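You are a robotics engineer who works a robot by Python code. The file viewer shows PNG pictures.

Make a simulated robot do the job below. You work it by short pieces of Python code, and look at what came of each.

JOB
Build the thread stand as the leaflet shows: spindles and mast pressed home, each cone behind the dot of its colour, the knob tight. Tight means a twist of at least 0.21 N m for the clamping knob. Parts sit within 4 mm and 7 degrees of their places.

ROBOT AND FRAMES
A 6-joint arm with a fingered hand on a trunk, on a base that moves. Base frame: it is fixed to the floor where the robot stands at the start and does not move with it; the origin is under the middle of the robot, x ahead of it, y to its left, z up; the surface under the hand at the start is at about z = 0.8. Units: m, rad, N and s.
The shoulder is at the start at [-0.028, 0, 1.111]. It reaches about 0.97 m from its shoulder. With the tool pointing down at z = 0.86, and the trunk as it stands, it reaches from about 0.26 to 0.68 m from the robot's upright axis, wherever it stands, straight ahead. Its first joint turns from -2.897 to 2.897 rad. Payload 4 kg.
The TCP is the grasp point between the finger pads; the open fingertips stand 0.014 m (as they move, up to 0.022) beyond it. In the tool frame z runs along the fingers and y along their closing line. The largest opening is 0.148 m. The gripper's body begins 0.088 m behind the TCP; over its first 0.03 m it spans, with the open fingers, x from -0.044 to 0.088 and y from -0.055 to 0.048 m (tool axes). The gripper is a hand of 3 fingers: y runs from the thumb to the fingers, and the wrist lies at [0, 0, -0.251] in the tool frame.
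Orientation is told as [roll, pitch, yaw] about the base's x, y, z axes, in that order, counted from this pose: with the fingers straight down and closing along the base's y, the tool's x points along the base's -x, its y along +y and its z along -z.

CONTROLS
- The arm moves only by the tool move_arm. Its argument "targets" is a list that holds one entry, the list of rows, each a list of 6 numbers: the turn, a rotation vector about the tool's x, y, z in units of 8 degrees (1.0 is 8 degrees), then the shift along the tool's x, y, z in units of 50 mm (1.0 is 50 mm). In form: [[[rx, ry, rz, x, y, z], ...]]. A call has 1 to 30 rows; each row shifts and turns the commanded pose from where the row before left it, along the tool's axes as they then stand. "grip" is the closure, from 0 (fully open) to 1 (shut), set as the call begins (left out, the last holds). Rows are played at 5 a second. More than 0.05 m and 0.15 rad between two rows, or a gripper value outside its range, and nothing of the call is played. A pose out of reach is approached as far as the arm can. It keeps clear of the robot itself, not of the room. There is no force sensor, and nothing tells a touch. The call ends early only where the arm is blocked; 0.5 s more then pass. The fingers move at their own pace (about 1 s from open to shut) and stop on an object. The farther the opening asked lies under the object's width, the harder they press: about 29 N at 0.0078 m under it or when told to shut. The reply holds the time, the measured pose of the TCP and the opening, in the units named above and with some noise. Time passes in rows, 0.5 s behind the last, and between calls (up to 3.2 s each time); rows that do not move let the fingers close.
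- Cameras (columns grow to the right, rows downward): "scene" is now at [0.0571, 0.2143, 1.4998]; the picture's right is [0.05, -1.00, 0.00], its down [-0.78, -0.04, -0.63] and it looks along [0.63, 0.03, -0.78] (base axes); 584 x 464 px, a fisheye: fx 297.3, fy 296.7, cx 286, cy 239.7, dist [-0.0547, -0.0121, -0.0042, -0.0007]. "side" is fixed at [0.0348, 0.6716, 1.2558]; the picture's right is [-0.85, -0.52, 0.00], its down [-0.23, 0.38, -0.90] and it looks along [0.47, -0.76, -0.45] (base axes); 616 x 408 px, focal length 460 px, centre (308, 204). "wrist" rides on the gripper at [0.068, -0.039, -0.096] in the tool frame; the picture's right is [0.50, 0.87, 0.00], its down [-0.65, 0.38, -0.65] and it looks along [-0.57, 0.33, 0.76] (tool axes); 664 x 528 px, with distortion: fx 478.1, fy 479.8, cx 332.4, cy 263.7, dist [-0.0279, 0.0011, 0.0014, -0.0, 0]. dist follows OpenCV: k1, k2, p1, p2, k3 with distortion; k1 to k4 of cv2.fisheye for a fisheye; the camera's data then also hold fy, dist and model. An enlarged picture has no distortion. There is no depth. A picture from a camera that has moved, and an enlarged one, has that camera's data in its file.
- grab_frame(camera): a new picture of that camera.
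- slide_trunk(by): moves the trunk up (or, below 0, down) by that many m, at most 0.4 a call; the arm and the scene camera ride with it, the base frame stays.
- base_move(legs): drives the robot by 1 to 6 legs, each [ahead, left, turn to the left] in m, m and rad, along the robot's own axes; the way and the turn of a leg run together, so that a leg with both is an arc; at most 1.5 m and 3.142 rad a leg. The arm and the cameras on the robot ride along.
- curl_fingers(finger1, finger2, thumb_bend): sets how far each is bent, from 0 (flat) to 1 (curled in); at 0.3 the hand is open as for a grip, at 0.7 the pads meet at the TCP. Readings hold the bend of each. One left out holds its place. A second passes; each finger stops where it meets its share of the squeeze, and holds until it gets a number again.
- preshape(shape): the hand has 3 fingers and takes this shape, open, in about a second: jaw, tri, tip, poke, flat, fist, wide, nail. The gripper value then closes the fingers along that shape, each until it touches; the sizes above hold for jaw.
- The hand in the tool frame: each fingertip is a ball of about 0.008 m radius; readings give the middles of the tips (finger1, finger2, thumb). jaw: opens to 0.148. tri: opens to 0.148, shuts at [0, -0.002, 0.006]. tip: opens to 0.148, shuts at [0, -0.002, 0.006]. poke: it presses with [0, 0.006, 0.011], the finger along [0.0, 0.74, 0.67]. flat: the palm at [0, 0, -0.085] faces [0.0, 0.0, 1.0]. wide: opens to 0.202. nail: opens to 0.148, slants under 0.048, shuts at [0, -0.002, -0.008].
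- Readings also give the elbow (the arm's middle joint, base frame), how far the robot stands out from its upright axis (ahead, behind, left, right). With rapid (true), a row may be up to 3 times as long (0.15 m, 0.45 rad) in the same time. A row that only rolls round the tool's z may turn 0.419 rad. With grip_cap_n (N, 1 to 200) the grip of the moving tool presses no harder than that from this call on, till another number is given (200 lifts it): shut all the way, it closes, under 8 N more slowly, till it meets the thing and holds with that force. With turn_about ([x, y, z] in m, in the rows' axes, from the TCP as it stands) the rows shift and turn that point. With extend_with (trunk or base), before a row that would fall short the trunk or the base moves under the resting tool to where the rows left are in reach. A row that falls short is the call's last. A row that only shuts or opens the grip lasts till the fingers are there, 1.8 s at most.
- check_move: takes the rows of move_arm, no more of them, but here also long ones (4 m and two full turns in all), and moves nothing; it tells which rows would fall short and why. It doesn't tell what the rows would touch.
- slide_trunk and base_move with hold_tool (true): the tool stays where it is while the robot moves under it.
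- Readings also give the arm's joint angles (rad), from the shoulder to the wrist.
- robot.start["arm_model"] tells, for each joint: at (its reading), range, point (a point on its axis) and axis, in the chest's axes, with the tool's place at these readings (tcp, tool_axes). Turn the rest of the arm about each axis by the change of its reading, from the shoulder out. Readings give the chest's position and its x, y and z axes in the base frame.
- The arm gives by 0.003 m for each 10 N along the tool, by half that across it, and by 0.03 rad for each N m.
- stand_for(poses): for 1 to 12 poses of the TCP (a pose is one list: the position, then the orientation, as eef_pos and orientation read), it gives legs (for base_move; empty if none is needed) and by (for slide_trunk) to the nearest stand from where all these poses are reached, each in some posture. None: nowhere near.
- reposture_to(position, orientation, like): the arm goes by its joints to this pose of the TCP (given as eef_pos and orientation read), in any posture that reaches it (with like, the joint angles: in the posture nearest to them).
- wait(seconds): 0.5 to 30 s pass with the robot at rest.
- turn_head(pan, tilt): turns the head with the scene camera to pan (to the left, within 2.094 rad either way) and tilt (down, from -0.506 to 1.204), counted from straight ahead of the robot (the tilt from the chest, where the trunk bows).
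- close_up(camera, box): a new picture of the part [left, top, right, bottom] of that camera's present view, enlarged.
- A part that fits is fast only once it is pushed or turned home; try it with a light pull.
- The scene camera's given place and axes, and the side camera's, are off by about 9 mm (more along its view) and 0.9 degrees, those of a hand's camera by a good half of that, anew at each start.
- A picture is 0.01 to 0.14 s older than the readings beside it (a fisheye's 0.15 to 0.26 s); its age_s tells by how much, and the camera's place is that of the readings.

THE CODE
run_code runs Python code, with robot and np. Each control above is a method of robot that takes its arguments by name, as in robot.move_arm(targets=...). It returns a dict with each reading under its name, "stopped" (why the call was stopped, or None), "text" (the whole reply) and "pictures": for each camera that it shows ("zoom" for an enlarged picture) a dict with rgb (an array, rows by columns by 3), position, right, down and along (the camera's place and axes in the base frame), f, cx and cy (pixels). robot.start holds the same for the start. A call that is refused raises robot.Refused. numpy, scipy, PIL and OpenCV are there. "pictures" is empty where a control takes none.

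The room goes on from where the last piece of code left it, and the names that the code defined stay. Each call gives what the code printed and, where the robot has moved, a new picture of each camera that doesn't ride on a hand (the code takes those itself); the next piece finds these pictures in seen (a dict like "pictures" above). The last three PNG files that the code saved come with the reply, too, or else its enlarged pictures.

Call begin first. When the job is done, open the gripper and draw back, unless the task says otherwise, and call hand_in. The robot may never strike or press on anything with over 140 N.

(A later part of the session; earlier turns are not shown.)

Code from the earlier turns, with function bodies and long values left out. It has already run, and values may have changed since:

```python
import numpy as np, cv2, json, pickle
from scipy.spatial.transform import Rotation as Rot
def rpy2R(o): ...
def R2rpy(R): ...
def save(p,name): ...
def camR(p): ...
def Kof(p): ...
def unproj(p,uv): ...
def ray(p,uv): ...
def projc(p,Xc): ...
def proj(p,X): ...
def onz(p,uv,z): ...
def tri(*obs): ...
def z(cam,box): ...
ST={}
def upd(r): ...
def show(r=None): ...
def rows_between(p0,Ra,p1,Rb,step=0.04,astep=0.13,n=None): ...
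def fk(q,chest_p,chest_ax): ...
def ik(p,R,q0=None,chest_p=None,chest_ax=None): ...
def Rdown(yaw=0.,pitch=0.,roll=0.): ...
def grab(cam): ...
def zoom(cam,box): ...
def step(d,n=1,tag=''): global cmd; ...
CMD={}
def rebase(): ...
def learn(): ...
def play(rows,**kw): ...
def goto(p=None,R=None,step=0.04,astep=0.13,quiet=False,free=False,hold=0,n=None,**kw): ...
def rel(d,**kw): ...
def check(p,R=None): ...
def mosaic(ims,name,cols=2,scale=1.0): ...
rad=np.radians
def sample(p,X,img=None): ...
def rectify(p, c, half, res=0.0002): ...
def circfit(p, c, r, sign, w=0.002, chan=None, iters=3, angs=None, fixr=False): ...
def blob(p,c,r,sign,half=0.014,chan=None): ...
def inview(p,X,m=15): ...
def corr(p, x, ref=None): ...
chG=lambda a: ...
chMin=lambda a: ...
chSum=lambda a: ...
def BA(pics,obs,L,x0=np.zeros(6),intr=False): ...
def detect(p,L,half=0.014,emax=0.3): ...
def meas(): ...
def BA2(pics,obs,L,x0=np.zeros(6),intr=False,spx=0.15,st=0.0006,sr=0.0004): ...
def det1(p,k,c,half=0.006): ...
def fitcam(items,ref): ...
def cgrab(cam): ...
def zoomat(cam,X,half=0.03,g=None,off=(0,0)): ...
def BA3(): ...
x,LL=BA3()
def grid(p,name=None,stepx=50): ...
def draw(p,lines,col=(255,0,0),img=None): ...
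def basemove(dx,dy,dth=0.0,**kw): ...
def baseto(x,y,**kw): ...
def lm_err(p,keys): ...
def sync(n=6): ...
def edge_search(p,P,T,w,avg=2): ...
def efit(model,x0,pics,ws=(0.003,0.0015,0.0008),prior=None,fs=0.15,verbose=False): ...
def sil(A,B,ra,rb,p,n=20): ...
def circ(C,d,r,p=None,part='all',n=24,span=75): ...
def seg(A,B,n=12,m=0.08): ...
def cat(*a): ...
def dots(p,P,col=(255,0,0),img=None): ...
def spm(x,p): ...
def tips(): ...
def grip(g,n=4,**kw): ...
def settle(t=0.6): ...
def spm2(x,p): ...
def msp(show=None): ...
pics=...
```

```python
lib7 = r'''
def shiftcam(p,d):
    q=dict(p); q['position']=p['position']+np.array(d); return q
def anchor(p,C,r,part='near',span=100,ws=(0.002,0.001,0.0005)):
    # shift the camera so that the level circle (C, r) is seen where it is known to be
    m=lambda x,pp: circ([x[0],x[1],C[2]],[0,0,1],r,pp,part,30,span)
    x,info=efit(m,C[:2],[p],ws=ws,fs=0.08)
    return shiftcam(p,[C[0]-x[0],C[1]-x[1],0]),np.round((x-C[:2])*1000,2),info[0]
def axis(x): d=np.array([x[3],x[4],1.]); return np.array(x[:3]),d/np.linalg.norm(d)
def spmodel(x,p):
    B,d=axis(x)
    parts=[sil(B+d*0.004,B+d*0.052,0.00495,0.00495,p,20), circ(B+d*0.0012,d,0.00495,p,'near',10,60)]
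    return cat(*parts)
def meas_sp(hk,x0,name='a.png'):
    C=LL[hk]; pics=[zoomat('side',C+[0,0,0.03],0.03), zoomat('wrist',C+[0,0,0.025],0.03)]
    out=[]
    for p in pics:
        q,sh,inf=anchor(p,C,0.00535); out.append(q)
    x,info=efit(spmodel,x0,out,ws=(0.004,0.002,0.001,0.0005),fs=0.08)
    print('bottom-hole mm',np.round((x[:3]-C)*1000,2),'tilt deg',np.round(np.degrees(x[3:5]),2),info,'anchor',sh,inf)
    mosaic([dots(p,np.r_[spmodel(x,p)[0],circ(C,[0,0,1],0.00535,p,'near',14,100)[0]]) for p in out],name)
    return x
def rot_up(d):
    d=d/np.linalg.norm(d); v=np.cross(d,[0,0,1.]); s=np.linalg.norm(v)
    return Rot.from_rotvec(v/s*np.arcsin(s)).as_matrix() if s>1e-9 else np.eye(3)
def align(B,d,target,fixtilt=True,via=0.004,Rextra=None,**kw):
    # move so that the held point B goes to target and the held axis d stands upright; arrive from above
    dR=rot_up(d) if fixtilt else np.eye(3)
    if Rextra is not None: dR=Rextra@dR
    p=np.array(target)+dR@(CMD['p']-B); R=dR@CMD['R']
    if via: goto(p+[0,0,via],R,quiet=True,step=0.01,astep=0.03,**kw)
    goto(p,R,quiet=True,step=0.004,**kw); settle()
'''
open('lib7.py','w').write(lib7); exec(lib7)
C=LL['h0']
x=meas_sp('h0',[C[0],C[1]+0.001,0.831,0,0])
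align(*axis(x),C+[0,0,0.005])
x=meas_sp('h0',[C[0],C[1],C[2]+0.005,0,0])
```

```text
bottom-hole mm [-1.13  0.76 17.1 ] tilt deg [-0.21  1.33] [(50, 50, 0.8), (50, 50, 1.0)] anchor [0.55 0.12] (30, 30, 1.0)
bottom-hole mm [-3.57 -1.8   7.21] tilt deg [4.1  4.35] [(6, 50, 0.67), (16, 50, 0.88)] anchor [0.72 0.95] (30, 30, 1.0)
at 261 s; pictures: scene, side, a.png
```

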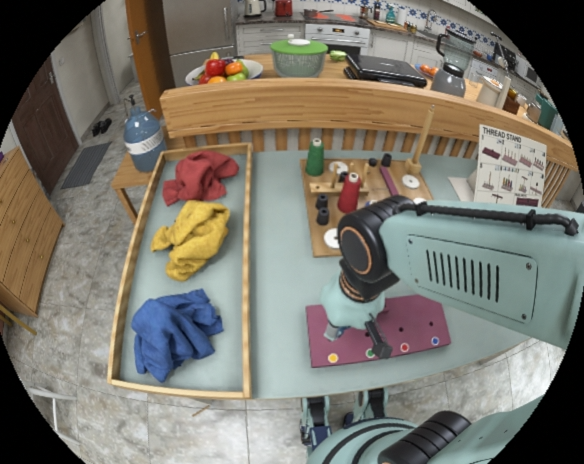

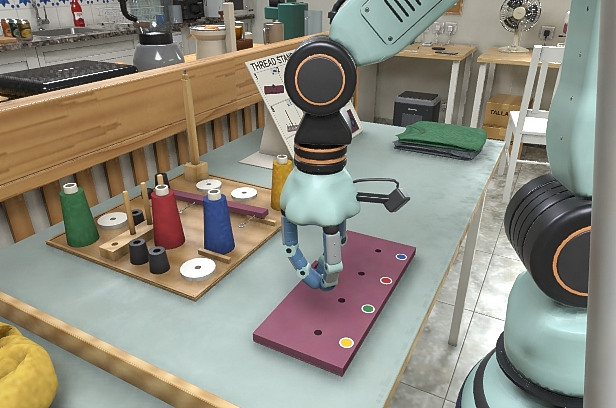

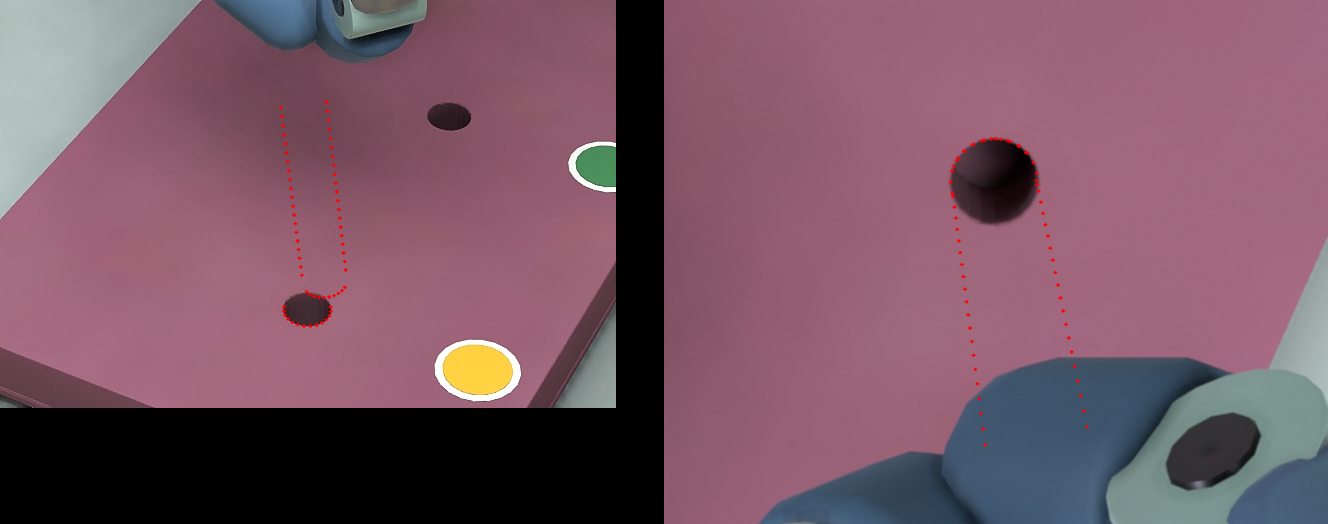

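```python
print(ST['r']['text'])
gc=cgrab('scene'); F0=onz(gc,(201,409),0.005); print(F0)
a=zoomat('scene',F0,0.1,gc); b=zoomat('scene',F0,0.4,gc)
mosaic([grid(a),grid(b)],'a.png')
```

```text
t: 260.4
eef_pos: [0.2843, 0.2518, 0.9091]
orientation: [0.019, 0.01, -0.175]
opening: 0.0002
shape: jaw
bend: [0.7, 0.73, 0.7]
fingertips: [[0.0097, -0.0019, 0.0055], [0.0036, 0.0063, 0.0026], [-0.0001, -0.0042, 0.005]]
joint angles: [-0.431, -0.274, 0.0, 2.416, -0.086, 0.819, -0.915]
elbow: [0.0381, 0.116, 1.367]
trunk travel left (down, up): [-0.14, 0.177]
robot x, y, heading: [0.0641, 0.1448, -0.004]
stands out: [0.284, 0.316, 0.334, 0.26]
chest position: [-0.0065, 0.1441, 0.9974]
chest axes: [[0.9799, 0.0, -0.1993], [0.0, 1.0, 0.0], [0.1993, 0.0, 0.9799]]
head pan, tilt: [0.002, 0.948]
[0.1465 0.7323 0.005 ]
at 261 s; pictures: a.png
```

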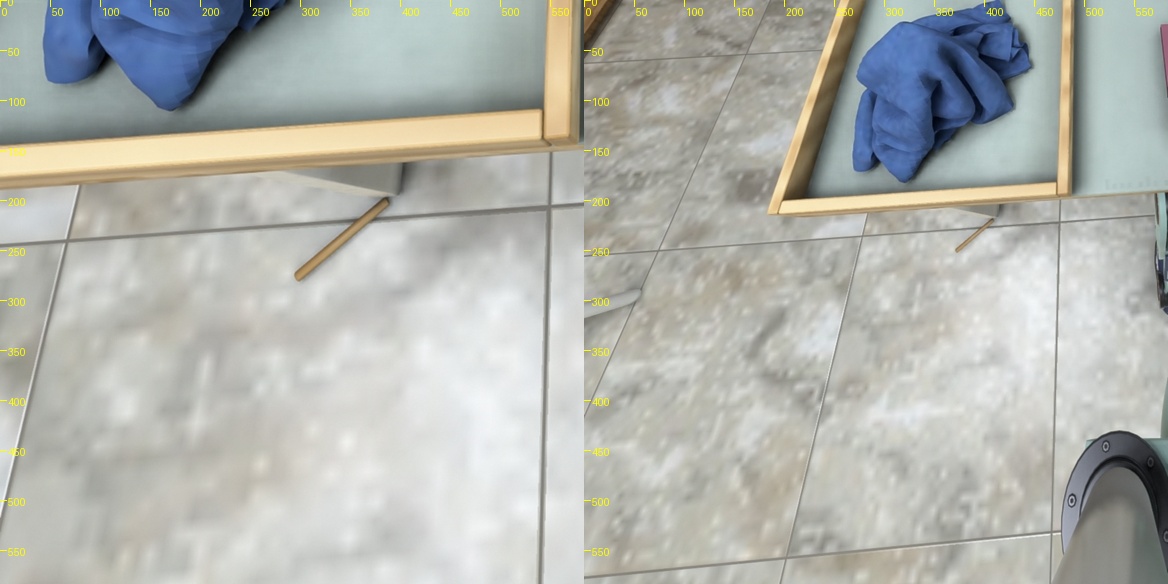

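```python
goto([0.36,0.1,1.05],Rdown(rad(-10)),grip=0.5)
print(ST['r']['fingertips'])
ims=[]
for pan,tilt in [(1.3,0.9),(2.09,0.7),(1.57,0.1),(-2.09,0.7)]:
    upd(robot.turn_head(pan=pan,tilt=tilt)); settle(); ims.append(cgrab('scene'))
ROOM=ims
mosaic([grid(p) for p in ims],'a.png')
upd(robot.turn_head(pan=1.3,tilt=1.0)); settle()
for P in [[0.14,0.73,0.012,0,0,0],[0.14,0.73,0.012,0,0,-1.57],[0.14,0.73,0.012,0,0,1.57]]:
    print(robot.stand_for(poses=[P])['text'])
```

```text
goto [0.36 0.1  1.05] err mm [-2.  -0.6  0.1] ang [0.003 0.007 0.002] open 0.0731
[[0.0383, 0.0217, 0.0056], [-0.0385, 0.0235, 0.0055], [0.0004, -0.0449, 0.006]]
legs: None
by: None
legs: None
by: None
legs: None
by: None
at 277 s; pictures: scene, side, a.png
```

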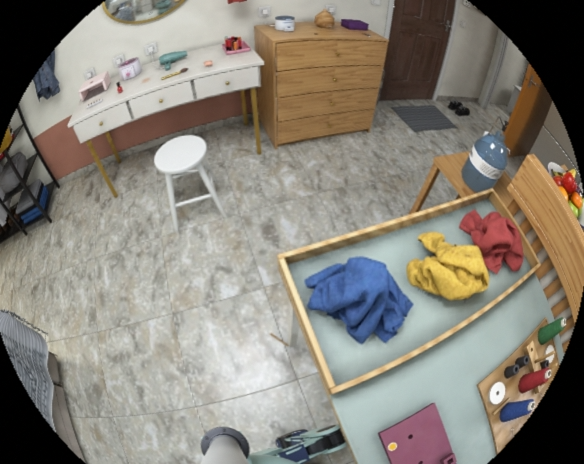

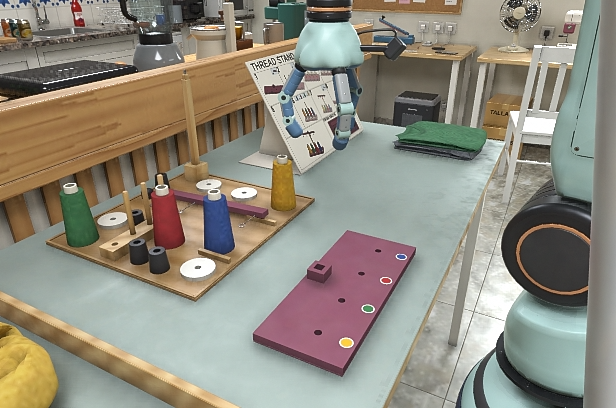

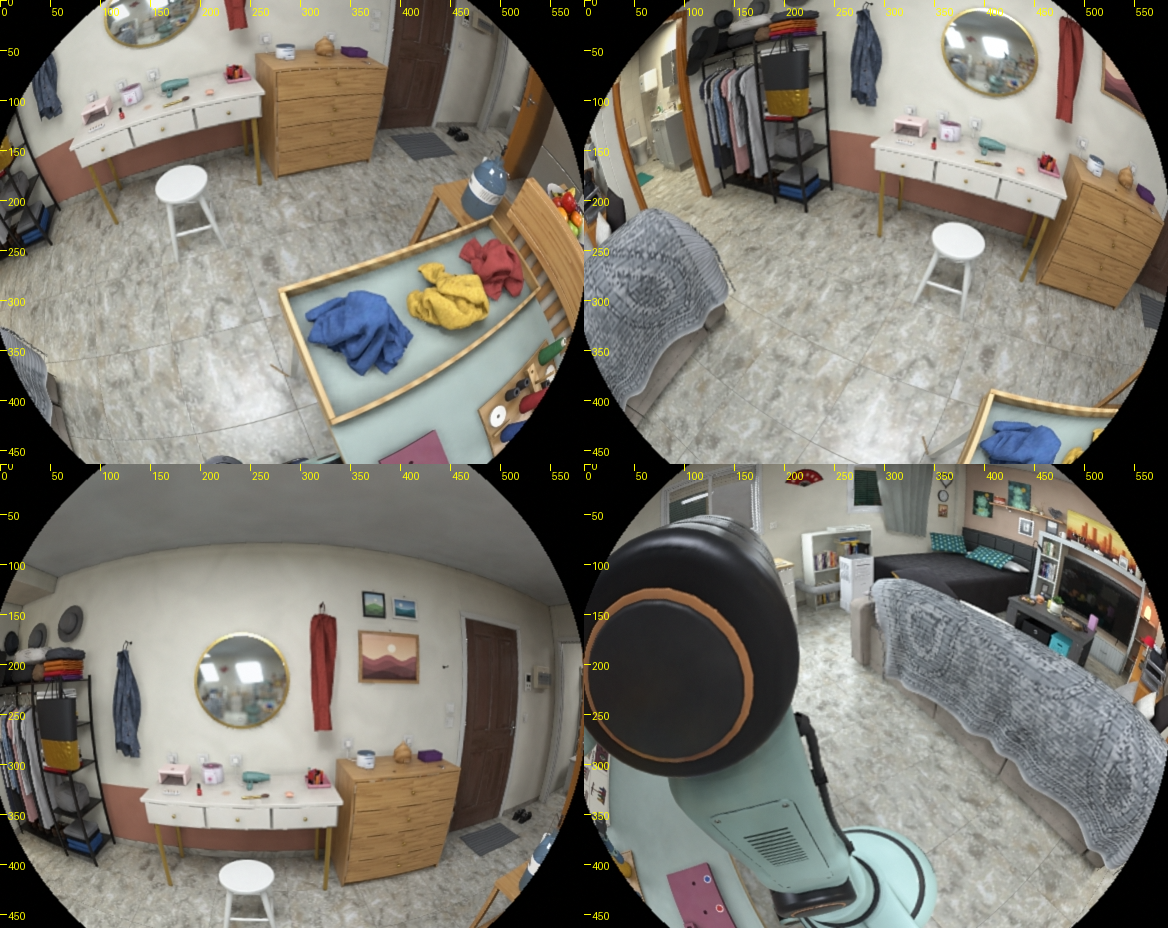

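```python
print('sofa',onz(ROOM[1],(138,318),0),onz(ROOM[1],(45,415),0),onz(ROOM[3],(300,235),0),onz(ROOM[3],(430,330),0),'stool',onz(ROOM[0],(176,258),0),onz(ROOM[0],(224,244),0))
for z_ in [0.3,0.15,0.08,0.04,0.012]:
    for xy in [(0.14,0.73),(0.0,-0.2),(-0.1,0.5),(-0.3,0.15)]:
        for o in [[0,0,0]]:
            q=robot.stand_for(poses=[[xy[0],xy[1],z_]+o]); print(z_,xy,q['text'].replace('\n',' '))
```

```text
sofa [-1.2391  0.784   0.    ] [-1.2674 -0.2776  0.    ] [-0.9634 -1.1641  0.    ] [-1.1773 -0.0056  0.    ] stool [-0.2993  1.5336  0.    ] [0.0086 1.5614 0.    ]
0.3 (0.14, 0.73) legs: [[0.0, 0.225, 0.0]] by: 0.0
0.3 (0.0, -0.2) legs: [] by: 0.0
0.3 (-0.1, 0.5) legs: [] by: 0.0
0.3 (-0.3, 0.15) legs: [[0.0, 0.075, 0.0]] by: 0.0
0.15 (0.14, 0.73) legs: [[-0.075, 0.3, 0.0]] by: 0.0
0.15 (0.0, -0.2) legs: [] by: -0.1
0.15 (-0.1, 0.5) legs: [] by: -0.1
0.15 (-0.3, 0.15) legs: [[-0.375, 0.225, 0.0], [0.0, 0.0, -0.262]] by: 0.0
0.08 (0.14, 0.73) legs: None by: None
0.08 (0.0, -0.2) legs: [] by: -0.1
0.08 (-0.1, 0.5) legs: None by: None
0.08 (-0.3, 0.15) legs: None by: None
0.04 (0.14, 0.73) legs: None by: None
0.04 (0.0, -0.2) legs: None by: None
0.04 (-0.1, 0.5) legs: None by: None
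0.04 (-0.3, 0.15) legs: None by: None
0.012 (0.14, 0.73) legs: None by: None
0.012 (0.0, -0.2) legs: None by: None
0.012 (-0.1, 0.5) legs: None by: None
0.012 (-0.3, 0.15) legs: None by: None
at 277 s; pictures: scene, side
```

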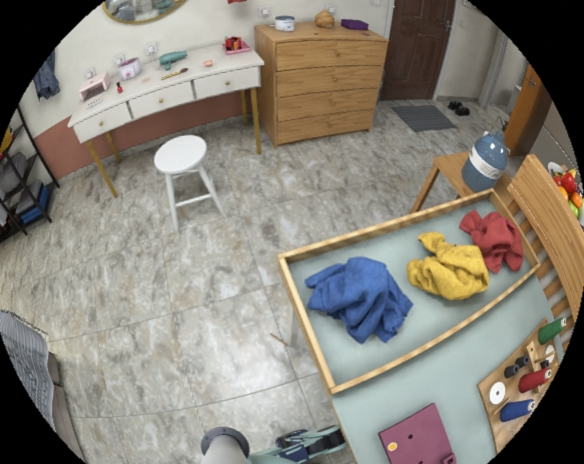

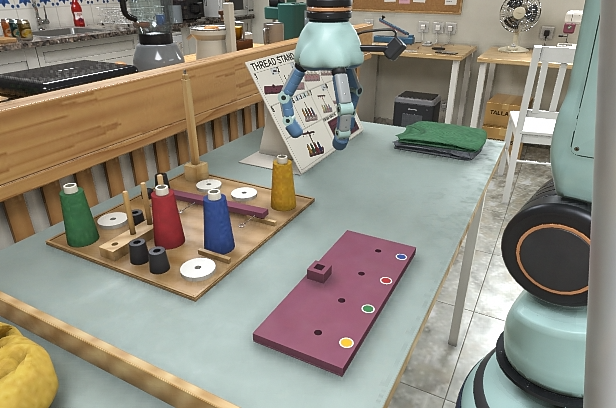

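```python
r=upd(robot.base_move(legs=[[-0.45,0,0],[0,0.65,0]])); settle(); rebase(); print(r['robot x, y, heading'],r['stopped'])
r=upd(robot.slide_trunk(by=-0.14)); settle(); rebase(); print(r['text'])
upd(robot.turn_head(pan=-0.4,tilt=1.0)); settle()
gc=cgrab('scene'); FA=zoomat('scene',[0.15,0.73,0.0],0.1,gc)
mosaic([grid(gc),grid(FA)],'a.png')
```

```text
[-0.3808, 0.7873, -0.005] None
t: 287.8
eef_pos: [-0.0846, 0.7453, 0.9085]
orientation: [0.0, 0.007, -0.173]
opening: 0.0731
shape: jaw
bend: [0.5, 0.5, 0.5]
fingertips: [[0.0383, 0.0217, 0.0056], [-0.0385, 0.0235, 0.0055], [0.0004, -0.0449, 0.006]]
joint angles: [0.187, -0.414, 0.0, 2.044, 0.045, 1.276, -1.592]
elbow: [-0.419, 0.811, 1.2277]
trunk travel left (down, up): [-0.001, 0.316]
robot x, y, heading: [-0.3808, 0.787, -0.005]
stands out: [0.374, 0.307, 0.411, 0.26]
chest position: [-0.4235, 0.7892, 0.8585]
chest axes: [[0.9702, 0.0007, -0.2423], [-0.0008, 1.0, 0.0], [0.2423, 0.0002, 0.9702]]
head pan, tilt: [1.299, 1.002]
at 291 s; pictures: scene, side, a.png
```

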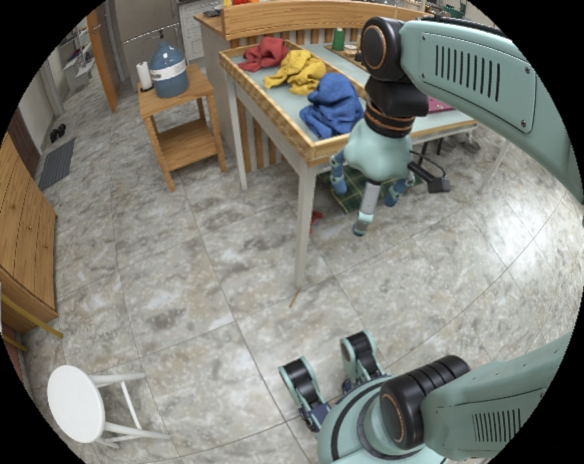

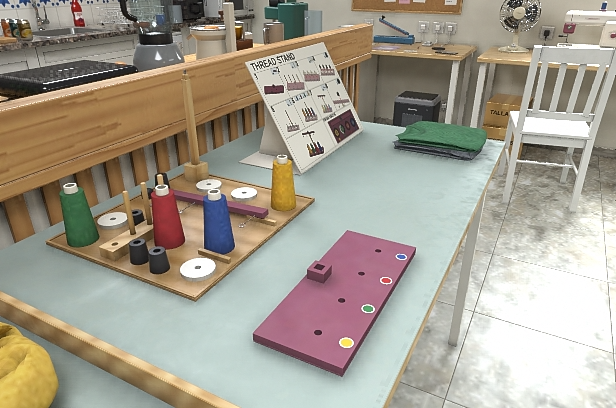

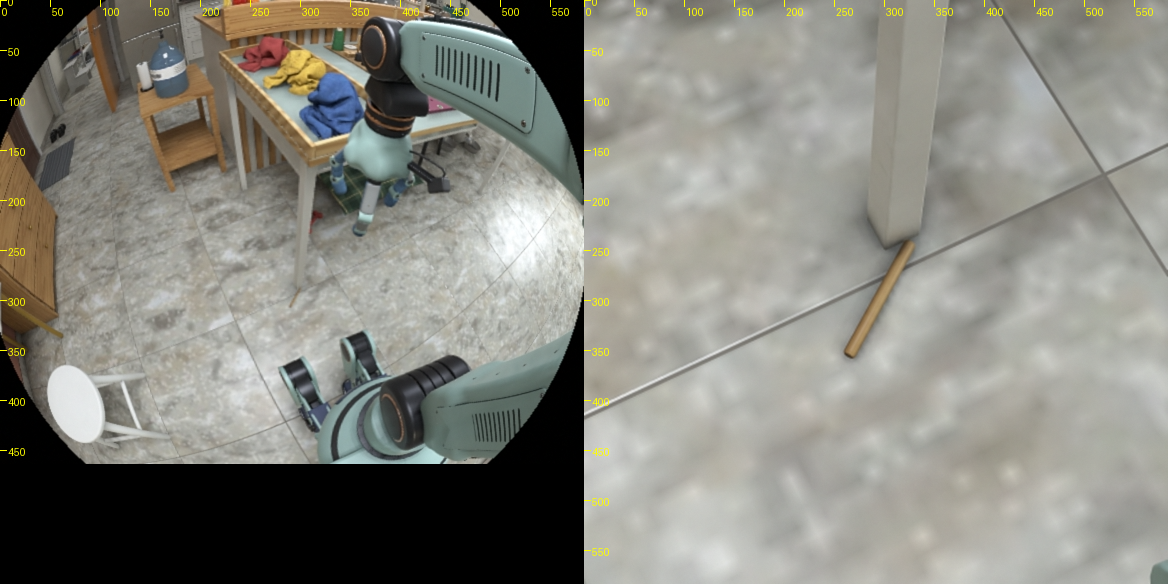

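```python
print('ends',onz(FA,(327,243),0.005),onz(FA,(266,354),0.005),'old',onz(a,(388,200),0.005),onz(a,(297,278),0.005))
print(tri((FA,(327,243)),(a,(388,200))),tri((FA,(266,354)),(a,(297,278))))
print('leg',[onz(FA,u,0) for u in [(283,215),(303,247),(336,232)]])
print('corner',onz(gc,(308,148),0.85))
sh=fk(ST['r']['joint angles'],ST['r']['chest position'],ST['r']['chest axes'])[2][1]; print('shoulder',sh)
def checkpath(ps):
    rows=[]; p,R=CMD['p'],CMD['R']
    for p1,R1 in ps:
        rows+=rows_between(p,R,np.array(p1,float),R1,0.12,0.4); p,R=np.array(p1,float),R1
    return robot.check_move(targets=[rows])['text'].split('\n')[0],len(rows)
for psi in [-25,-35,-45,-55,-65]:
    for rr in [0.33,0.37]:
        u=np.array([np.cos(rad(psi)),np.sin(rad(psi)),0]); R=Rdown(rad(psi-30))
        P=sh*[1,1,0]+u*rr
        t,n=checkpath([(sh*[1,1,0]+u*0.42+[0,0,0.9],R),(sh*[1,1,0]+u*0.42+[0,0,0.15],R),(P+[0,0,0.06],R),(P+[0,0,0.014],R),(P+[0,0,0.0],R)])
        print(psi,rr,n,t[:260])
```

```text
ends [0.1655 0.6904 0.005 ] [0.1009 0.7706 0.005 ] old [0.169  0.6903 0.005 ] [0.1028 0.7711 0.005 ]
(array([0.168 , 0.6903, 0.0015]), [0.0013, 0.0013]) (array([0.1021, 0.7709, 0.0038]), [0.0009, 0.0009])
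leg [array([0.2029, 0.7117, 0.    ]), array([0.1716, 0.7082, 0.    ]), array([0.1732, 0.6788, 0.    ])]
corner [0.1256 0.7376 0.85  ]
shoulder [-0.3943  0.7892  0.8512]
-25 0.33 13 would fall short: row 11 (row 11: joint 6 at its end (1 is at the shoulder); short by 0.023 m and 0.017 rad; another posture of the arm reaches the last pose; with extend_with the robot looks for a place from which the rows are in reach)
-25 0.37 12 every row is in reach
-35 0.33 14 every row is in reach
-35 0.37 13 every row is in reach
-45 0.33 14 would fall short: row 2, 3, 4, 5, 6, 7, 8, 9, 10, 11, 12, 13, 14 (row 2: the arm would meet the robot's body; short by 0.078 m and 0.332 rad; another posture of the arm reaches the last pose; with extend_with the robot looks for a place from which the rows are
-45 0.37 13 would fall short: row 2, 3, 4, 5, 6, 7, 8, 9, 10, 11, 12 (row 2: the arm would meet the robot's body; short by 0.078 m and 0.332 rad; no clear posture reaches the last pose from here; with extend_with the robot looks for a place from which the rows are in reac
-55 0.33 15 would fall short: row 2, 3, 4, 5, 6, 7, 8, 9, 10, 11, 12, 13, 14, 15 (row 2: the arm would meet the robot's body; short by 0.072 m and 0.314 rad; another posture of the arm reaches the last pose; with extend_with the robot looks for a place from which the rows
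-55 0.37 14 would fall short: row 2, 3, 4, 5, 6, 7, 8, 9, 10, 11, 12, 13, 14 (row 2: the arm would meet the robot's body; short by 0.072 m and 0.314 rad; no clear posture reaches the last pose from here; with extend_with the robot looks for a place from which the rows are
-65 0.33 15 would fall short: row 1, 2, 3, 4, 5, 6, 7, 8, 9, 10, 11, 12, 13, 14, 15 (row 1: the arm would meet the robot's body; short by 0.011 m and 0.052 rad; no clear posture reaches the last pose from here; with extend_with the robot looks for a place from which the r
-65 0.37 14 would fall short: row 1, 2, 3, 4, 5, 6, 7, 8, 9, 10, 11, 12, 13, 14 (row 1: the arm would meet the robot's body; short by 0.011 m and 0.052 rad; no clear posture reaches the last pose from here; with extend_with the robot looks for a place from which the rows
at 291 s; pictures: scene, side
```

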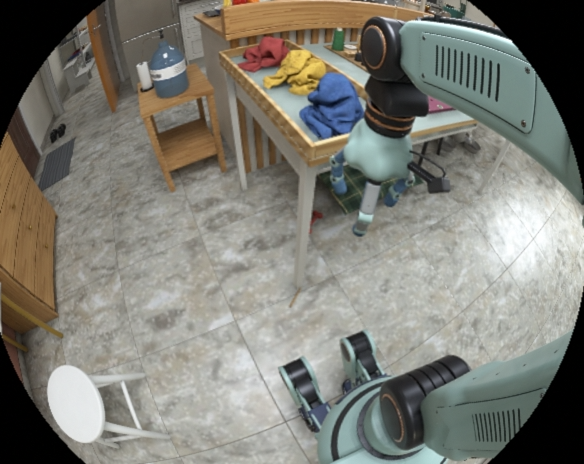

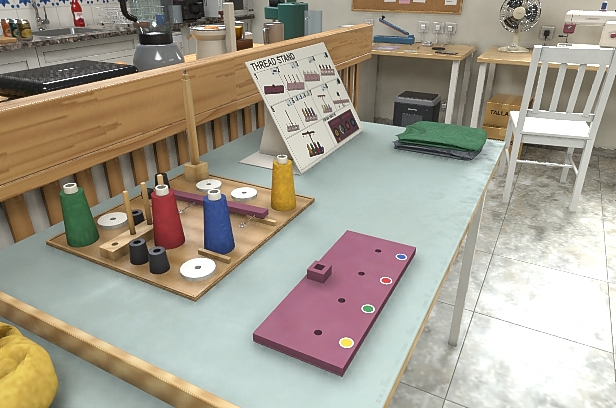

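```python
upd(robot.preshape(shape='nail')); grip(0.78,6,grip_cap_n=5)
u=np.array([np.cos(rad(-30)),np.sin(rad(-30)),0]); RF=Rdown(rad(-141))
ps=[(sh*[1,1,0]+u*0.38+[0,0,0.9],Rdown(rad(-60))),(sh*[1,1,0]+u*0.42+[0,0,0.7],RF),(sh*[1,1,0]+u*0.42+[0,0,0.25],RF),(sh*[1,1,0]+u*0.36+[0,0,0.10],RF)]
print(checkpath(ps+[(sh*[1,1,0]+u*0.36,RF)]))
if checkpath(ps)[0].startswith('every'):
    for p,R in ps:
        r=goto(p,R,step=0.03); print(r['joint angles'],r['elbow'])
        if r['stopped']: break
```

```text
grip 0.78 open 0.0318 bend [0.66, 0.66, 0.55] tips [[0.0209, 0.0121, -0.0086], [-0.0209, 0.0116, -0.0078], [-0.0008, -0.024, -0.0087]]
("would fall short: row 3, 4 (row 3: the arm would meet the robot's body; short by 0.036 m and 0.209 rad; another posture of the arm reaches the last pose; with extend_with the robot looks for a place from which the rows are in reach)", 14)
at 296 s; pictures: scene, side
```

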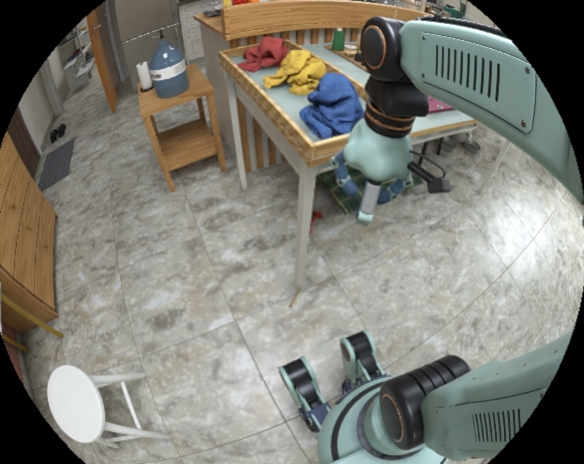

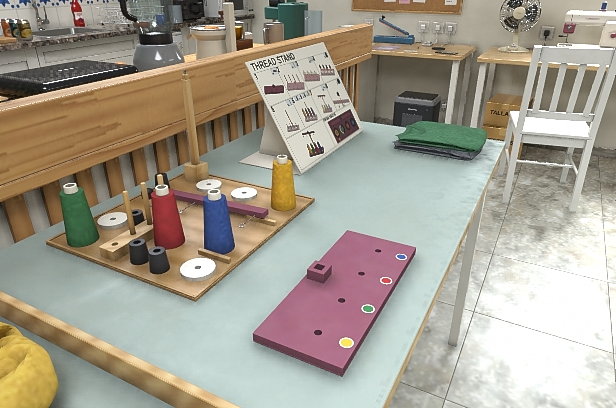

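```python
def pol(psi,rr,z): return np.array([sh[0]+rr*np.cos(rad(psi)),sh[1]+rr*np.sin(rad(psi)),z])
ps=[(pol(-12,0.37,0.8),Rdown(rad(-60))),(pol(-25,0.41,0.6),Rdown(rad(-80))),(pol(-30,0.42,0.25),RF),(pol(-30,0.36,0.10),RF)]
print(checkpath(ps+[(pol(-30,0.36,0),RF)]))
if checkpath(ps)[0].startswith('every'):
    for p,R in ps:
        r=goto(p,R,step=0.03); print(r['joint angles'],r['elbow'])
        if r['stopped']: break
```

```text
('every row is in reach', 11)
goto [-0.0324  0.7123  0.8   ] err mm [-0.1  0.5  1.7] ang [-0.001  0.002 -0.004] open 0.0318
[0.25, -0.161, 0.0, 2.108, 0.072, 0.958, -0.803] [-0.325, 0.7945, 1.2226]
goto [-0.0227  0.6159  0.6   ] err mm [1.7 0.6 2.7] ang [ 0.003 -0.004  0.001] open 0.0318
[0.45, 0.333, 0.0, 2.143, 0.251, 0.452, -0.838] [-0.1732, 0.7193, 1.145]
goto [-0.0306  0.5792  0.25  ] err mm [ 0.3 -0.7  2. ] ang [-0.001 -0.001  0.002] open 0.0318
[0.45, 1.262, 0.0, 1.644, 1.445, 0.106, -0.993] [-0.0538, 0.6286, 0.8457]
goto [-0.0825  0.6092  0.1   ] err mm [ 0.4 -1.7  0.2] ang [0.    0.001 0.002] open 0.0318
[0.401, 1.667, 0.0, 1.314, 2.178, 0.113, -1.682] [-0.0886, 0.6448, 0.6972]
at 304 s; pictures: scene, side
```

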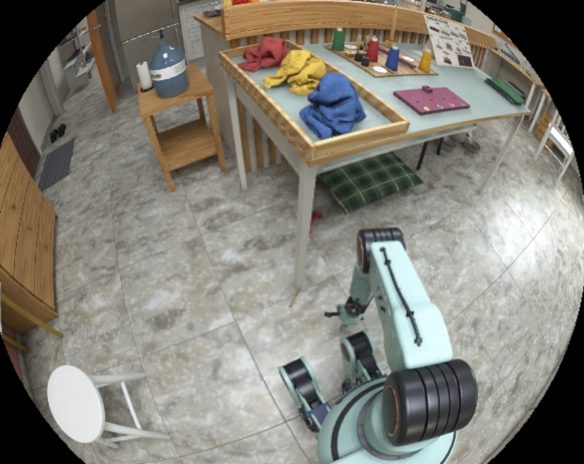

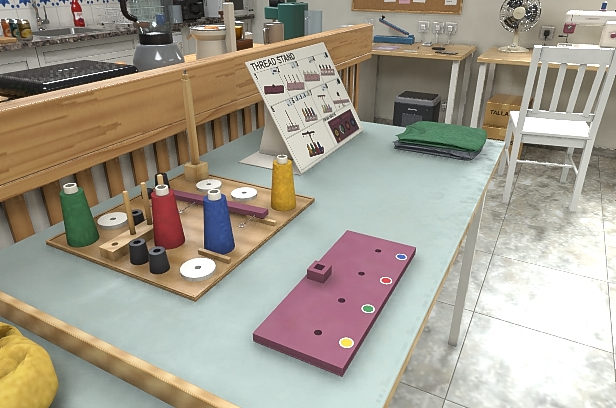

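```python
r=goto(pol(-30,0.36,0.045),RF,step=0.02); print(r['joint angles'],r['elbow'])
def baseto(x,y,th=0.0,**kw):
    bx,by,t0=ST['r']['robot x, y, heading']; d=Rot.from_euler('z',-t0).apply([x-bx,y-by,0])
    legs=[[float(d[0]),float(d[1]),0.0]]
    if abs(th-t0)>0.01: legs.append([0.0,0.0,float(th-t0)])
    r=upd(robot.base_move(legs=legs,**kw)); settle(); rebase(); print('base',ST['r']['robot x, y, heading'],r['stopped'],'tcp',ST['p'],ST['r']['orientation'],'elbow',ST['r']['elbow'])
baseto(-0.38,1.05,rad(-15))
baseto(-0.19,1.05,rad(-15))
upd(robot.turn_head(pan=-0.7,tilt=1.1)); settle()
gc=cgrab('scene'); mosaic([grid(zoomat('scene',[0.12,0.75,0.05],0.2,gc)),grid(cgrab('wrist'))],'a.png')
```

```text
goto [-0.0825  0.6092  0.045 ] err mm [ 0.4 -1.   0.1] ang [-0.001 -0.001  0.002] open 0.0318
[0.391, 1.843, 0.0, 1.042, 1.293, 0.096, -0.785] [-0.1155, 0.6577, 0.6374]
base [-0.3826, 1.0466, -0.25] None tcp [-0.1369  0.7956  0.0463] [0.003, 0.002, -2.711] elbow [-0.1583, 0.8483, 0.637]
base [-0.1881, 1.0462, -0.263] None tcp [0.0563 0.7939 0.0455] [0.004, 0.002, -2.722] elbow [0.0341, 0.8504, 0.6385]
at 314 s; pictures: scene, side, a.png
```

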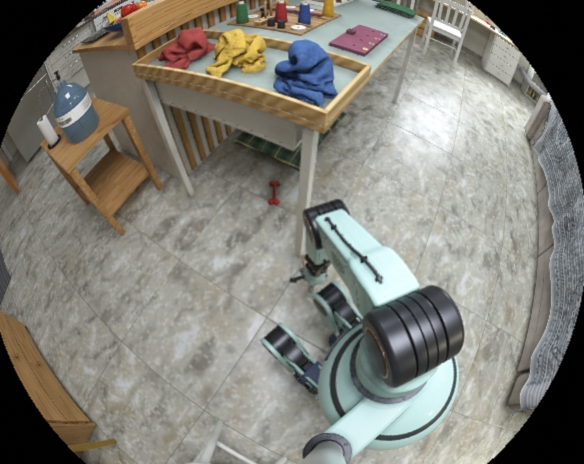

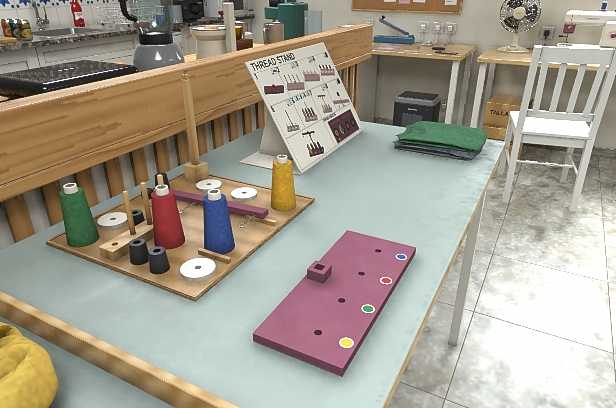

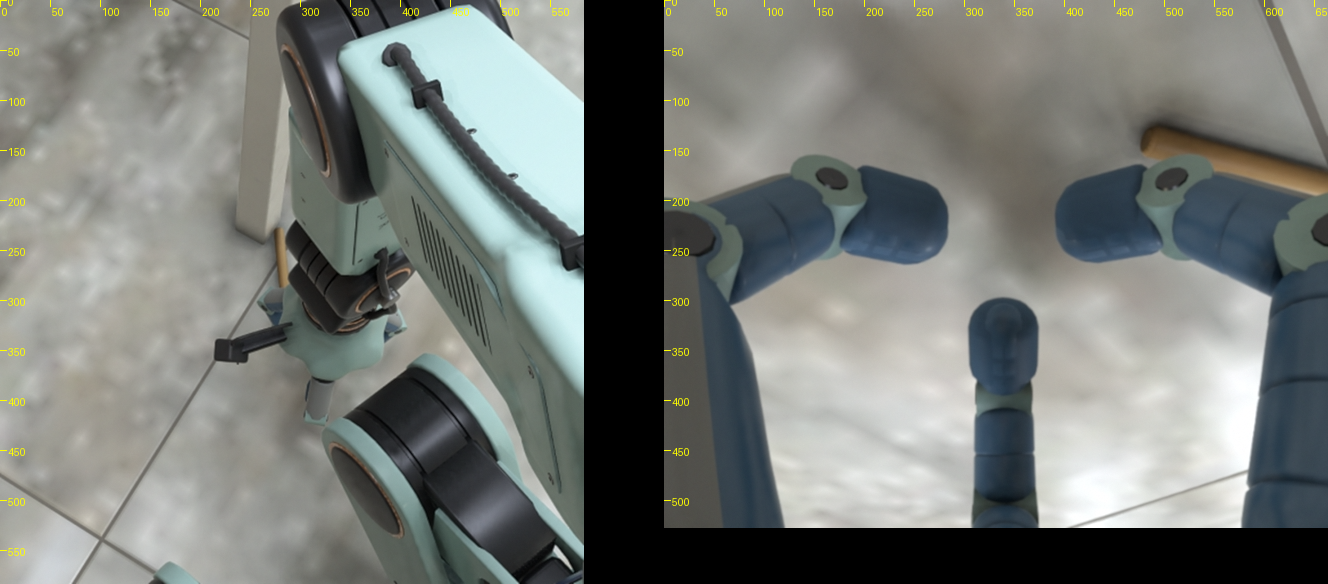

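```python
gw=cgrab('wrist'); print(onz(gw,(480,140),0.005),onz(gw,(655,181),0.005))
goto(None,RF)
baseto(-0.148,1.025,rad(-15))
sync(4)
gw=cgrab('wrist'); gc=cgrab('scene'); mosaic([grid(zoomat('scene',[0.12,0.75,0.05],0.2,gc)),grid(gw)],'a.png'); print(ST['r']['joint angles'])
```

```text
[0.0996 0.7756 0.005 ] [0.1418 0.726  0.005 ]
goto [0.0563 0.7939 0.0455] err mm [ 0.1 -0.1  0. ] ang [-0.001 -0.001 -0.005] open 0.0318
base [-0.1535, 1.0248, -0.262] None tcp [0.0947 0.7723 0.0455] [0.001, 0.0, -2.466] elbow [0.0706, 0.8285, 0.6395]
sync mm [-0.4  0.7 -0.8] sd [0.7 0.4 0.4] rot [0. 0. 0.]
[0.391, 1.845, 0.0, 1.042, 1.314, 0.096, -1.061]
at 320 s; pictures: scene, side, a.png
```

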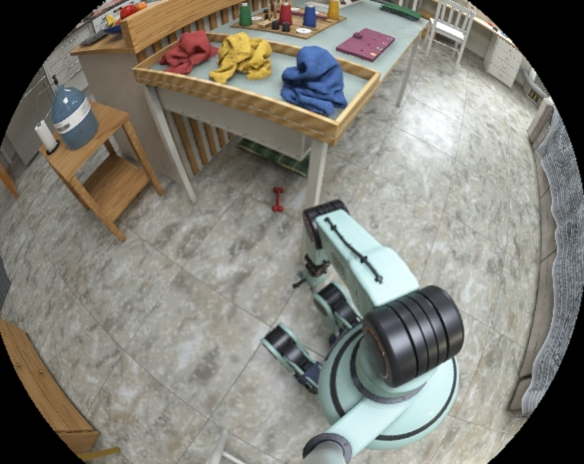

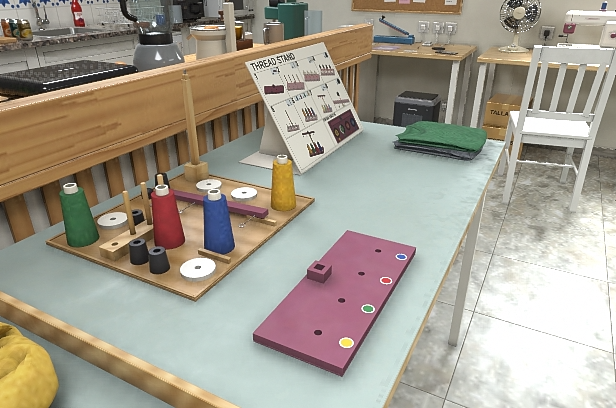

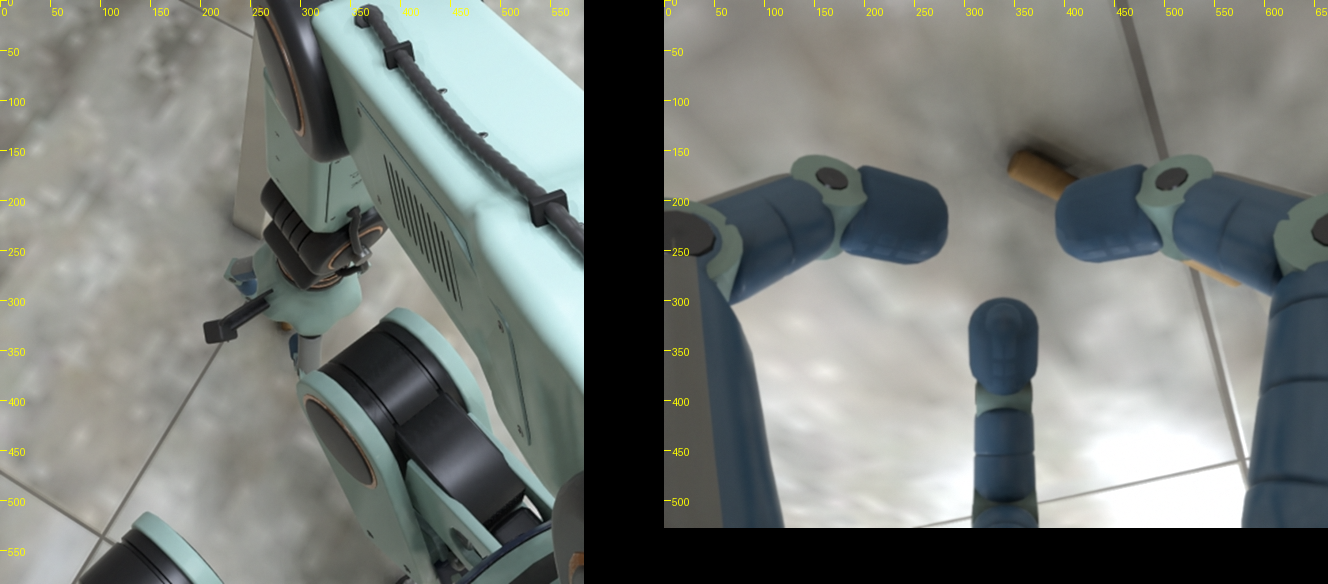

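```python
print(onz(gw,(347,163),0.005),onz(gw,(395,187),0.005))
E=np.array([0.0996,0.7756,0]); uu=np.array([0.648,-0.762,0]); RF=Rdown(np.arctan2(-uu[0],uu[1]))
P=E+uu*0.003
print(check(P,RF))
goto(P+[0,0,0.03],RF,step=0.005); goto(P+[0,0,0.006],step=0.005); settle()
w1=cgrab('wrist')
goto(P+[0,0,0.0005],step=0.003); settle(); show(); print(tips())
w2=cgrab('wrist')
mosaic([grid(w1),grid(w2)],'a.png')
```

```text
[0.0982 0.7743 0.005 ] [0.1101 0.7597 0.005 ]
every row is in reach
fingertips at the last pose, as now bent (base frame): [[0.126, 0.777, 0.008], [0.094, 0.75, 0.008], [0.086, 0.791, 0.008]]
goto [0.1015 0.7733 0.03  ] err mm [-0.2  0.8 -0.7] ang [ 0.001 -0.002 -0.003] open 0.0318
goto [0.1015 0.7733 0.006 ] err mm [-1.  -0.2  0.4] ang [-0.    -0.004 -0.   ] open 0.0318
goto [0.1015 0.7733 0.0005] err mm [-0.5 -0.3  0. ] ang [-0.    -0.004 -0.   ] open 0.0318
t 324.6 pos [0.1012, 0.7728, 0.0005] rpy [0.003, 0.003, -2.437] open 0.0318 bend [0.66, 0.66, 0.55] stop None
[[ 0.0209  0.0121 -0.0086]
 [-0.0209  0.0116 -0.0078]
 [-0.0008 -0.024  -0.0087]]
at 325 s; pictures: scene, side, a.png
```

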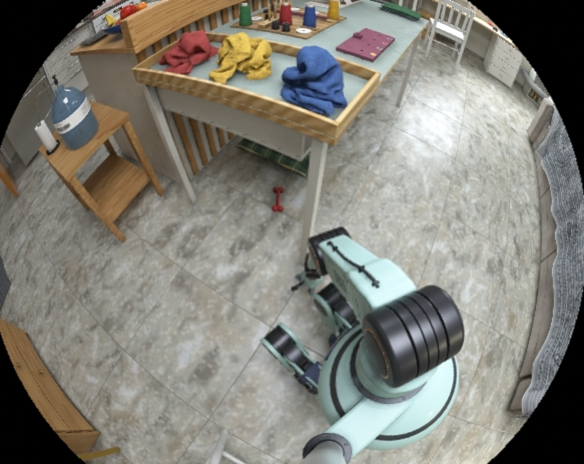

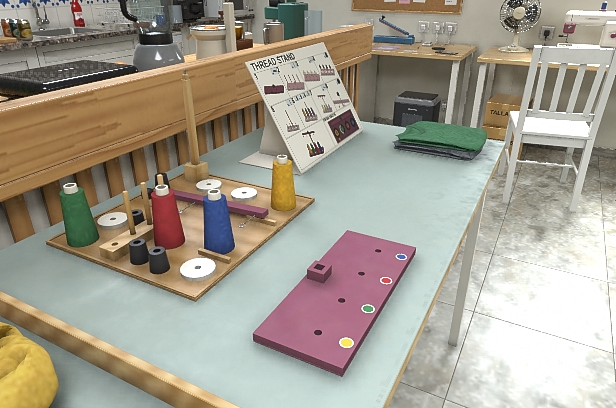

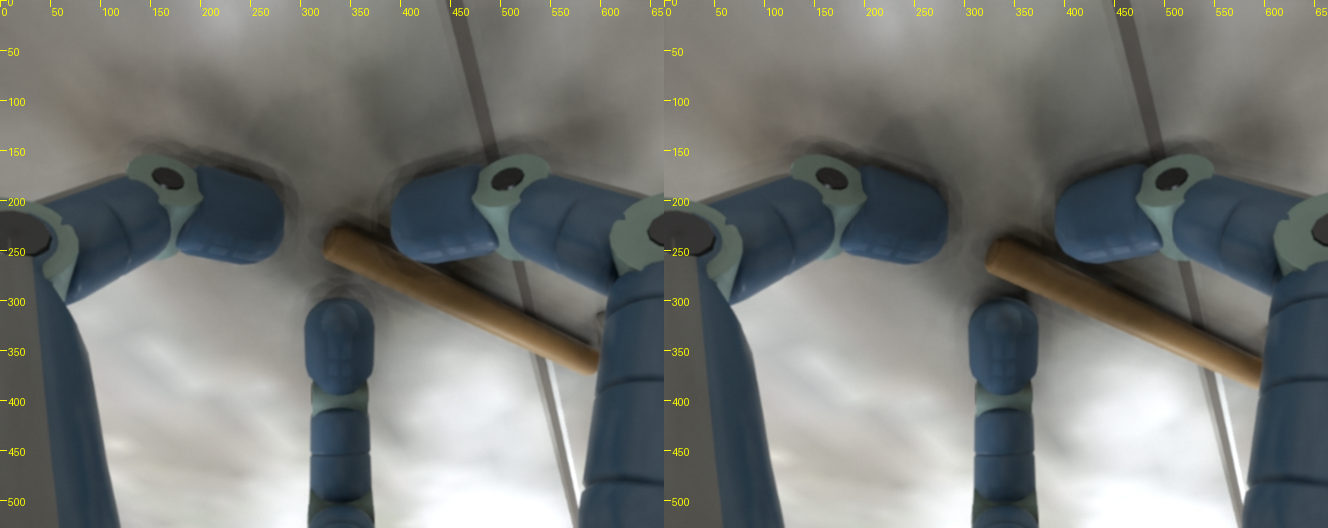

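```python
print(tri((gw,(347,163)),(w1,(328,241)),(w2,(326,254))), onz(w2,(326,254),0.005), onz(w2,(590,366),0.005))
grip(1.0,10,grip_cap_n=4); w1=cgrab('wrist')
rel(-uu*0.035+[0,0,0.001],step=0.005); settle(); print(tips()); w2=cgrab('wrist')
mosaic([grid(w1),grid(w2)],'a.png')
```

```text
(array([0.0976, 0.7725, 0.0013]), [0.0001, 0.0009, 0.0009]) [0.0978 0.7749 0.005 ] [0.162  0.7002 0.005 ]
grip 1.0 open 0.0069 bend [0.73, 0.73, 0.62] tips [[0.0094, 0.0056, -0.0075], [-0.0112, 0.0045, -0.0083], [0.0011, -0.0112, -0.0087]]
goto [0.0789 0.8    0.0015] err mm [ 4.1 -4.5 -0.6] ang [-0.    -0.004 -0.   ] open 0.0062
[[ 0.0094  0.0056 -0.0075]
 [-0.0114  0.0062 -0.0083]
 [-0.0003 -0.0097 -0.009 ]]
at 331 s; pictures: scene, side, a.png
```

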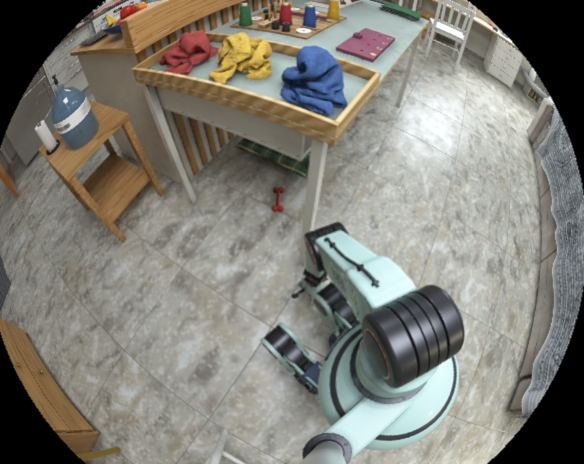

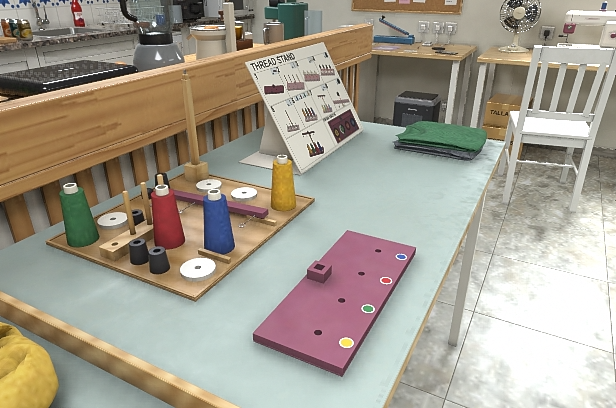

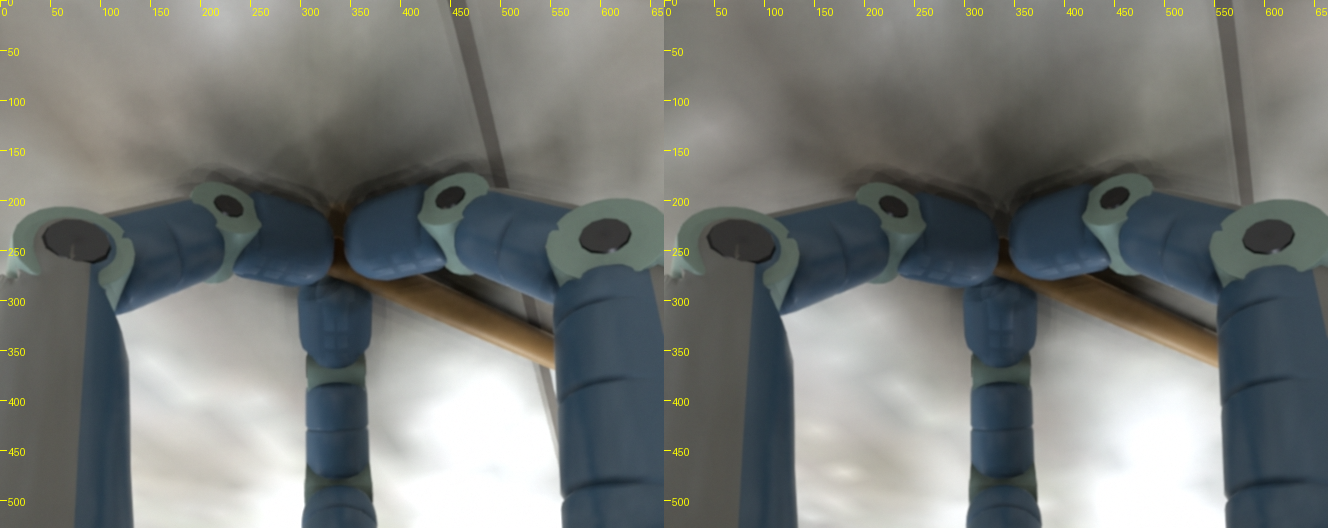

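```python
print(ST['r']['text'])
goto(np.array([0.086,0.7915,0.004]),step=0.004); settle()
bx,by,th=ST['r']['robot x, y, heading']
baseto(bx-uu[0]*0.08,by-uu[1]*0.08,th); print(tips())
gw=cgrab('wrist'); gc=cgrab('scene'); mosaic([grid(zoomat('scene',[0.07,0.8,0.05],0.2,gc)),grid(gw)],'a.png')
```

```text
t: 330.5
eef_pos: [0.0829, 0.7955, 0.0009]
orientation: [0.003, 0.003, -2.437]
opening: 0.0063
shape: nail
bend: [0.73, 0.73, 0.62]
fingertips: [[0.0094, 0.0056, -0.0075], [-0.0114, 0.0062, -0.0083], [-0.0003, -0.0097, -0.009]]
joint angles: [0.36, 1.998, 0.0, 0.85, 0.96, 0.105, -0.703]
elbow: [0.0474, 0.8538, 0.5944]
trunk travel left (down, up): [-0.001, 0.316]
robot x, y, heading: [-0.1534, 1.0248, -0.262]
stands out: [0.347, 0.307, 0.346, 0.26]
chest position: [-0.1895, 1.0376, 0.8576]
chest axes: [[0.9365, -0.2534, -0.2423], [0.2611, 0.9653, 0.0], [0.2338, -0.0633, 0.9702]]
head pan, tilt: [-0.698, 1.101]
goto [0.086  0.7915 0.004 ] err mm [ 4.1 -5.7 -2.4] ang [ 0.001 -0.001 -0.003] open 0.0064
base [-0.201, 1.0857, -0.264] None tcp [0.039  0.8487 0.0033] [0.001, 0.003, -2.438] elbow [-0.0026, 0.9128, 0.5928]
[[ 0.0094  0.0056 -0.0075]
 [-0.0109  0.0053 -0.0077]
 [-0.0006 -0.0098 -0.0091]]
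at 334 s; pictures: scene, side, a.png
```

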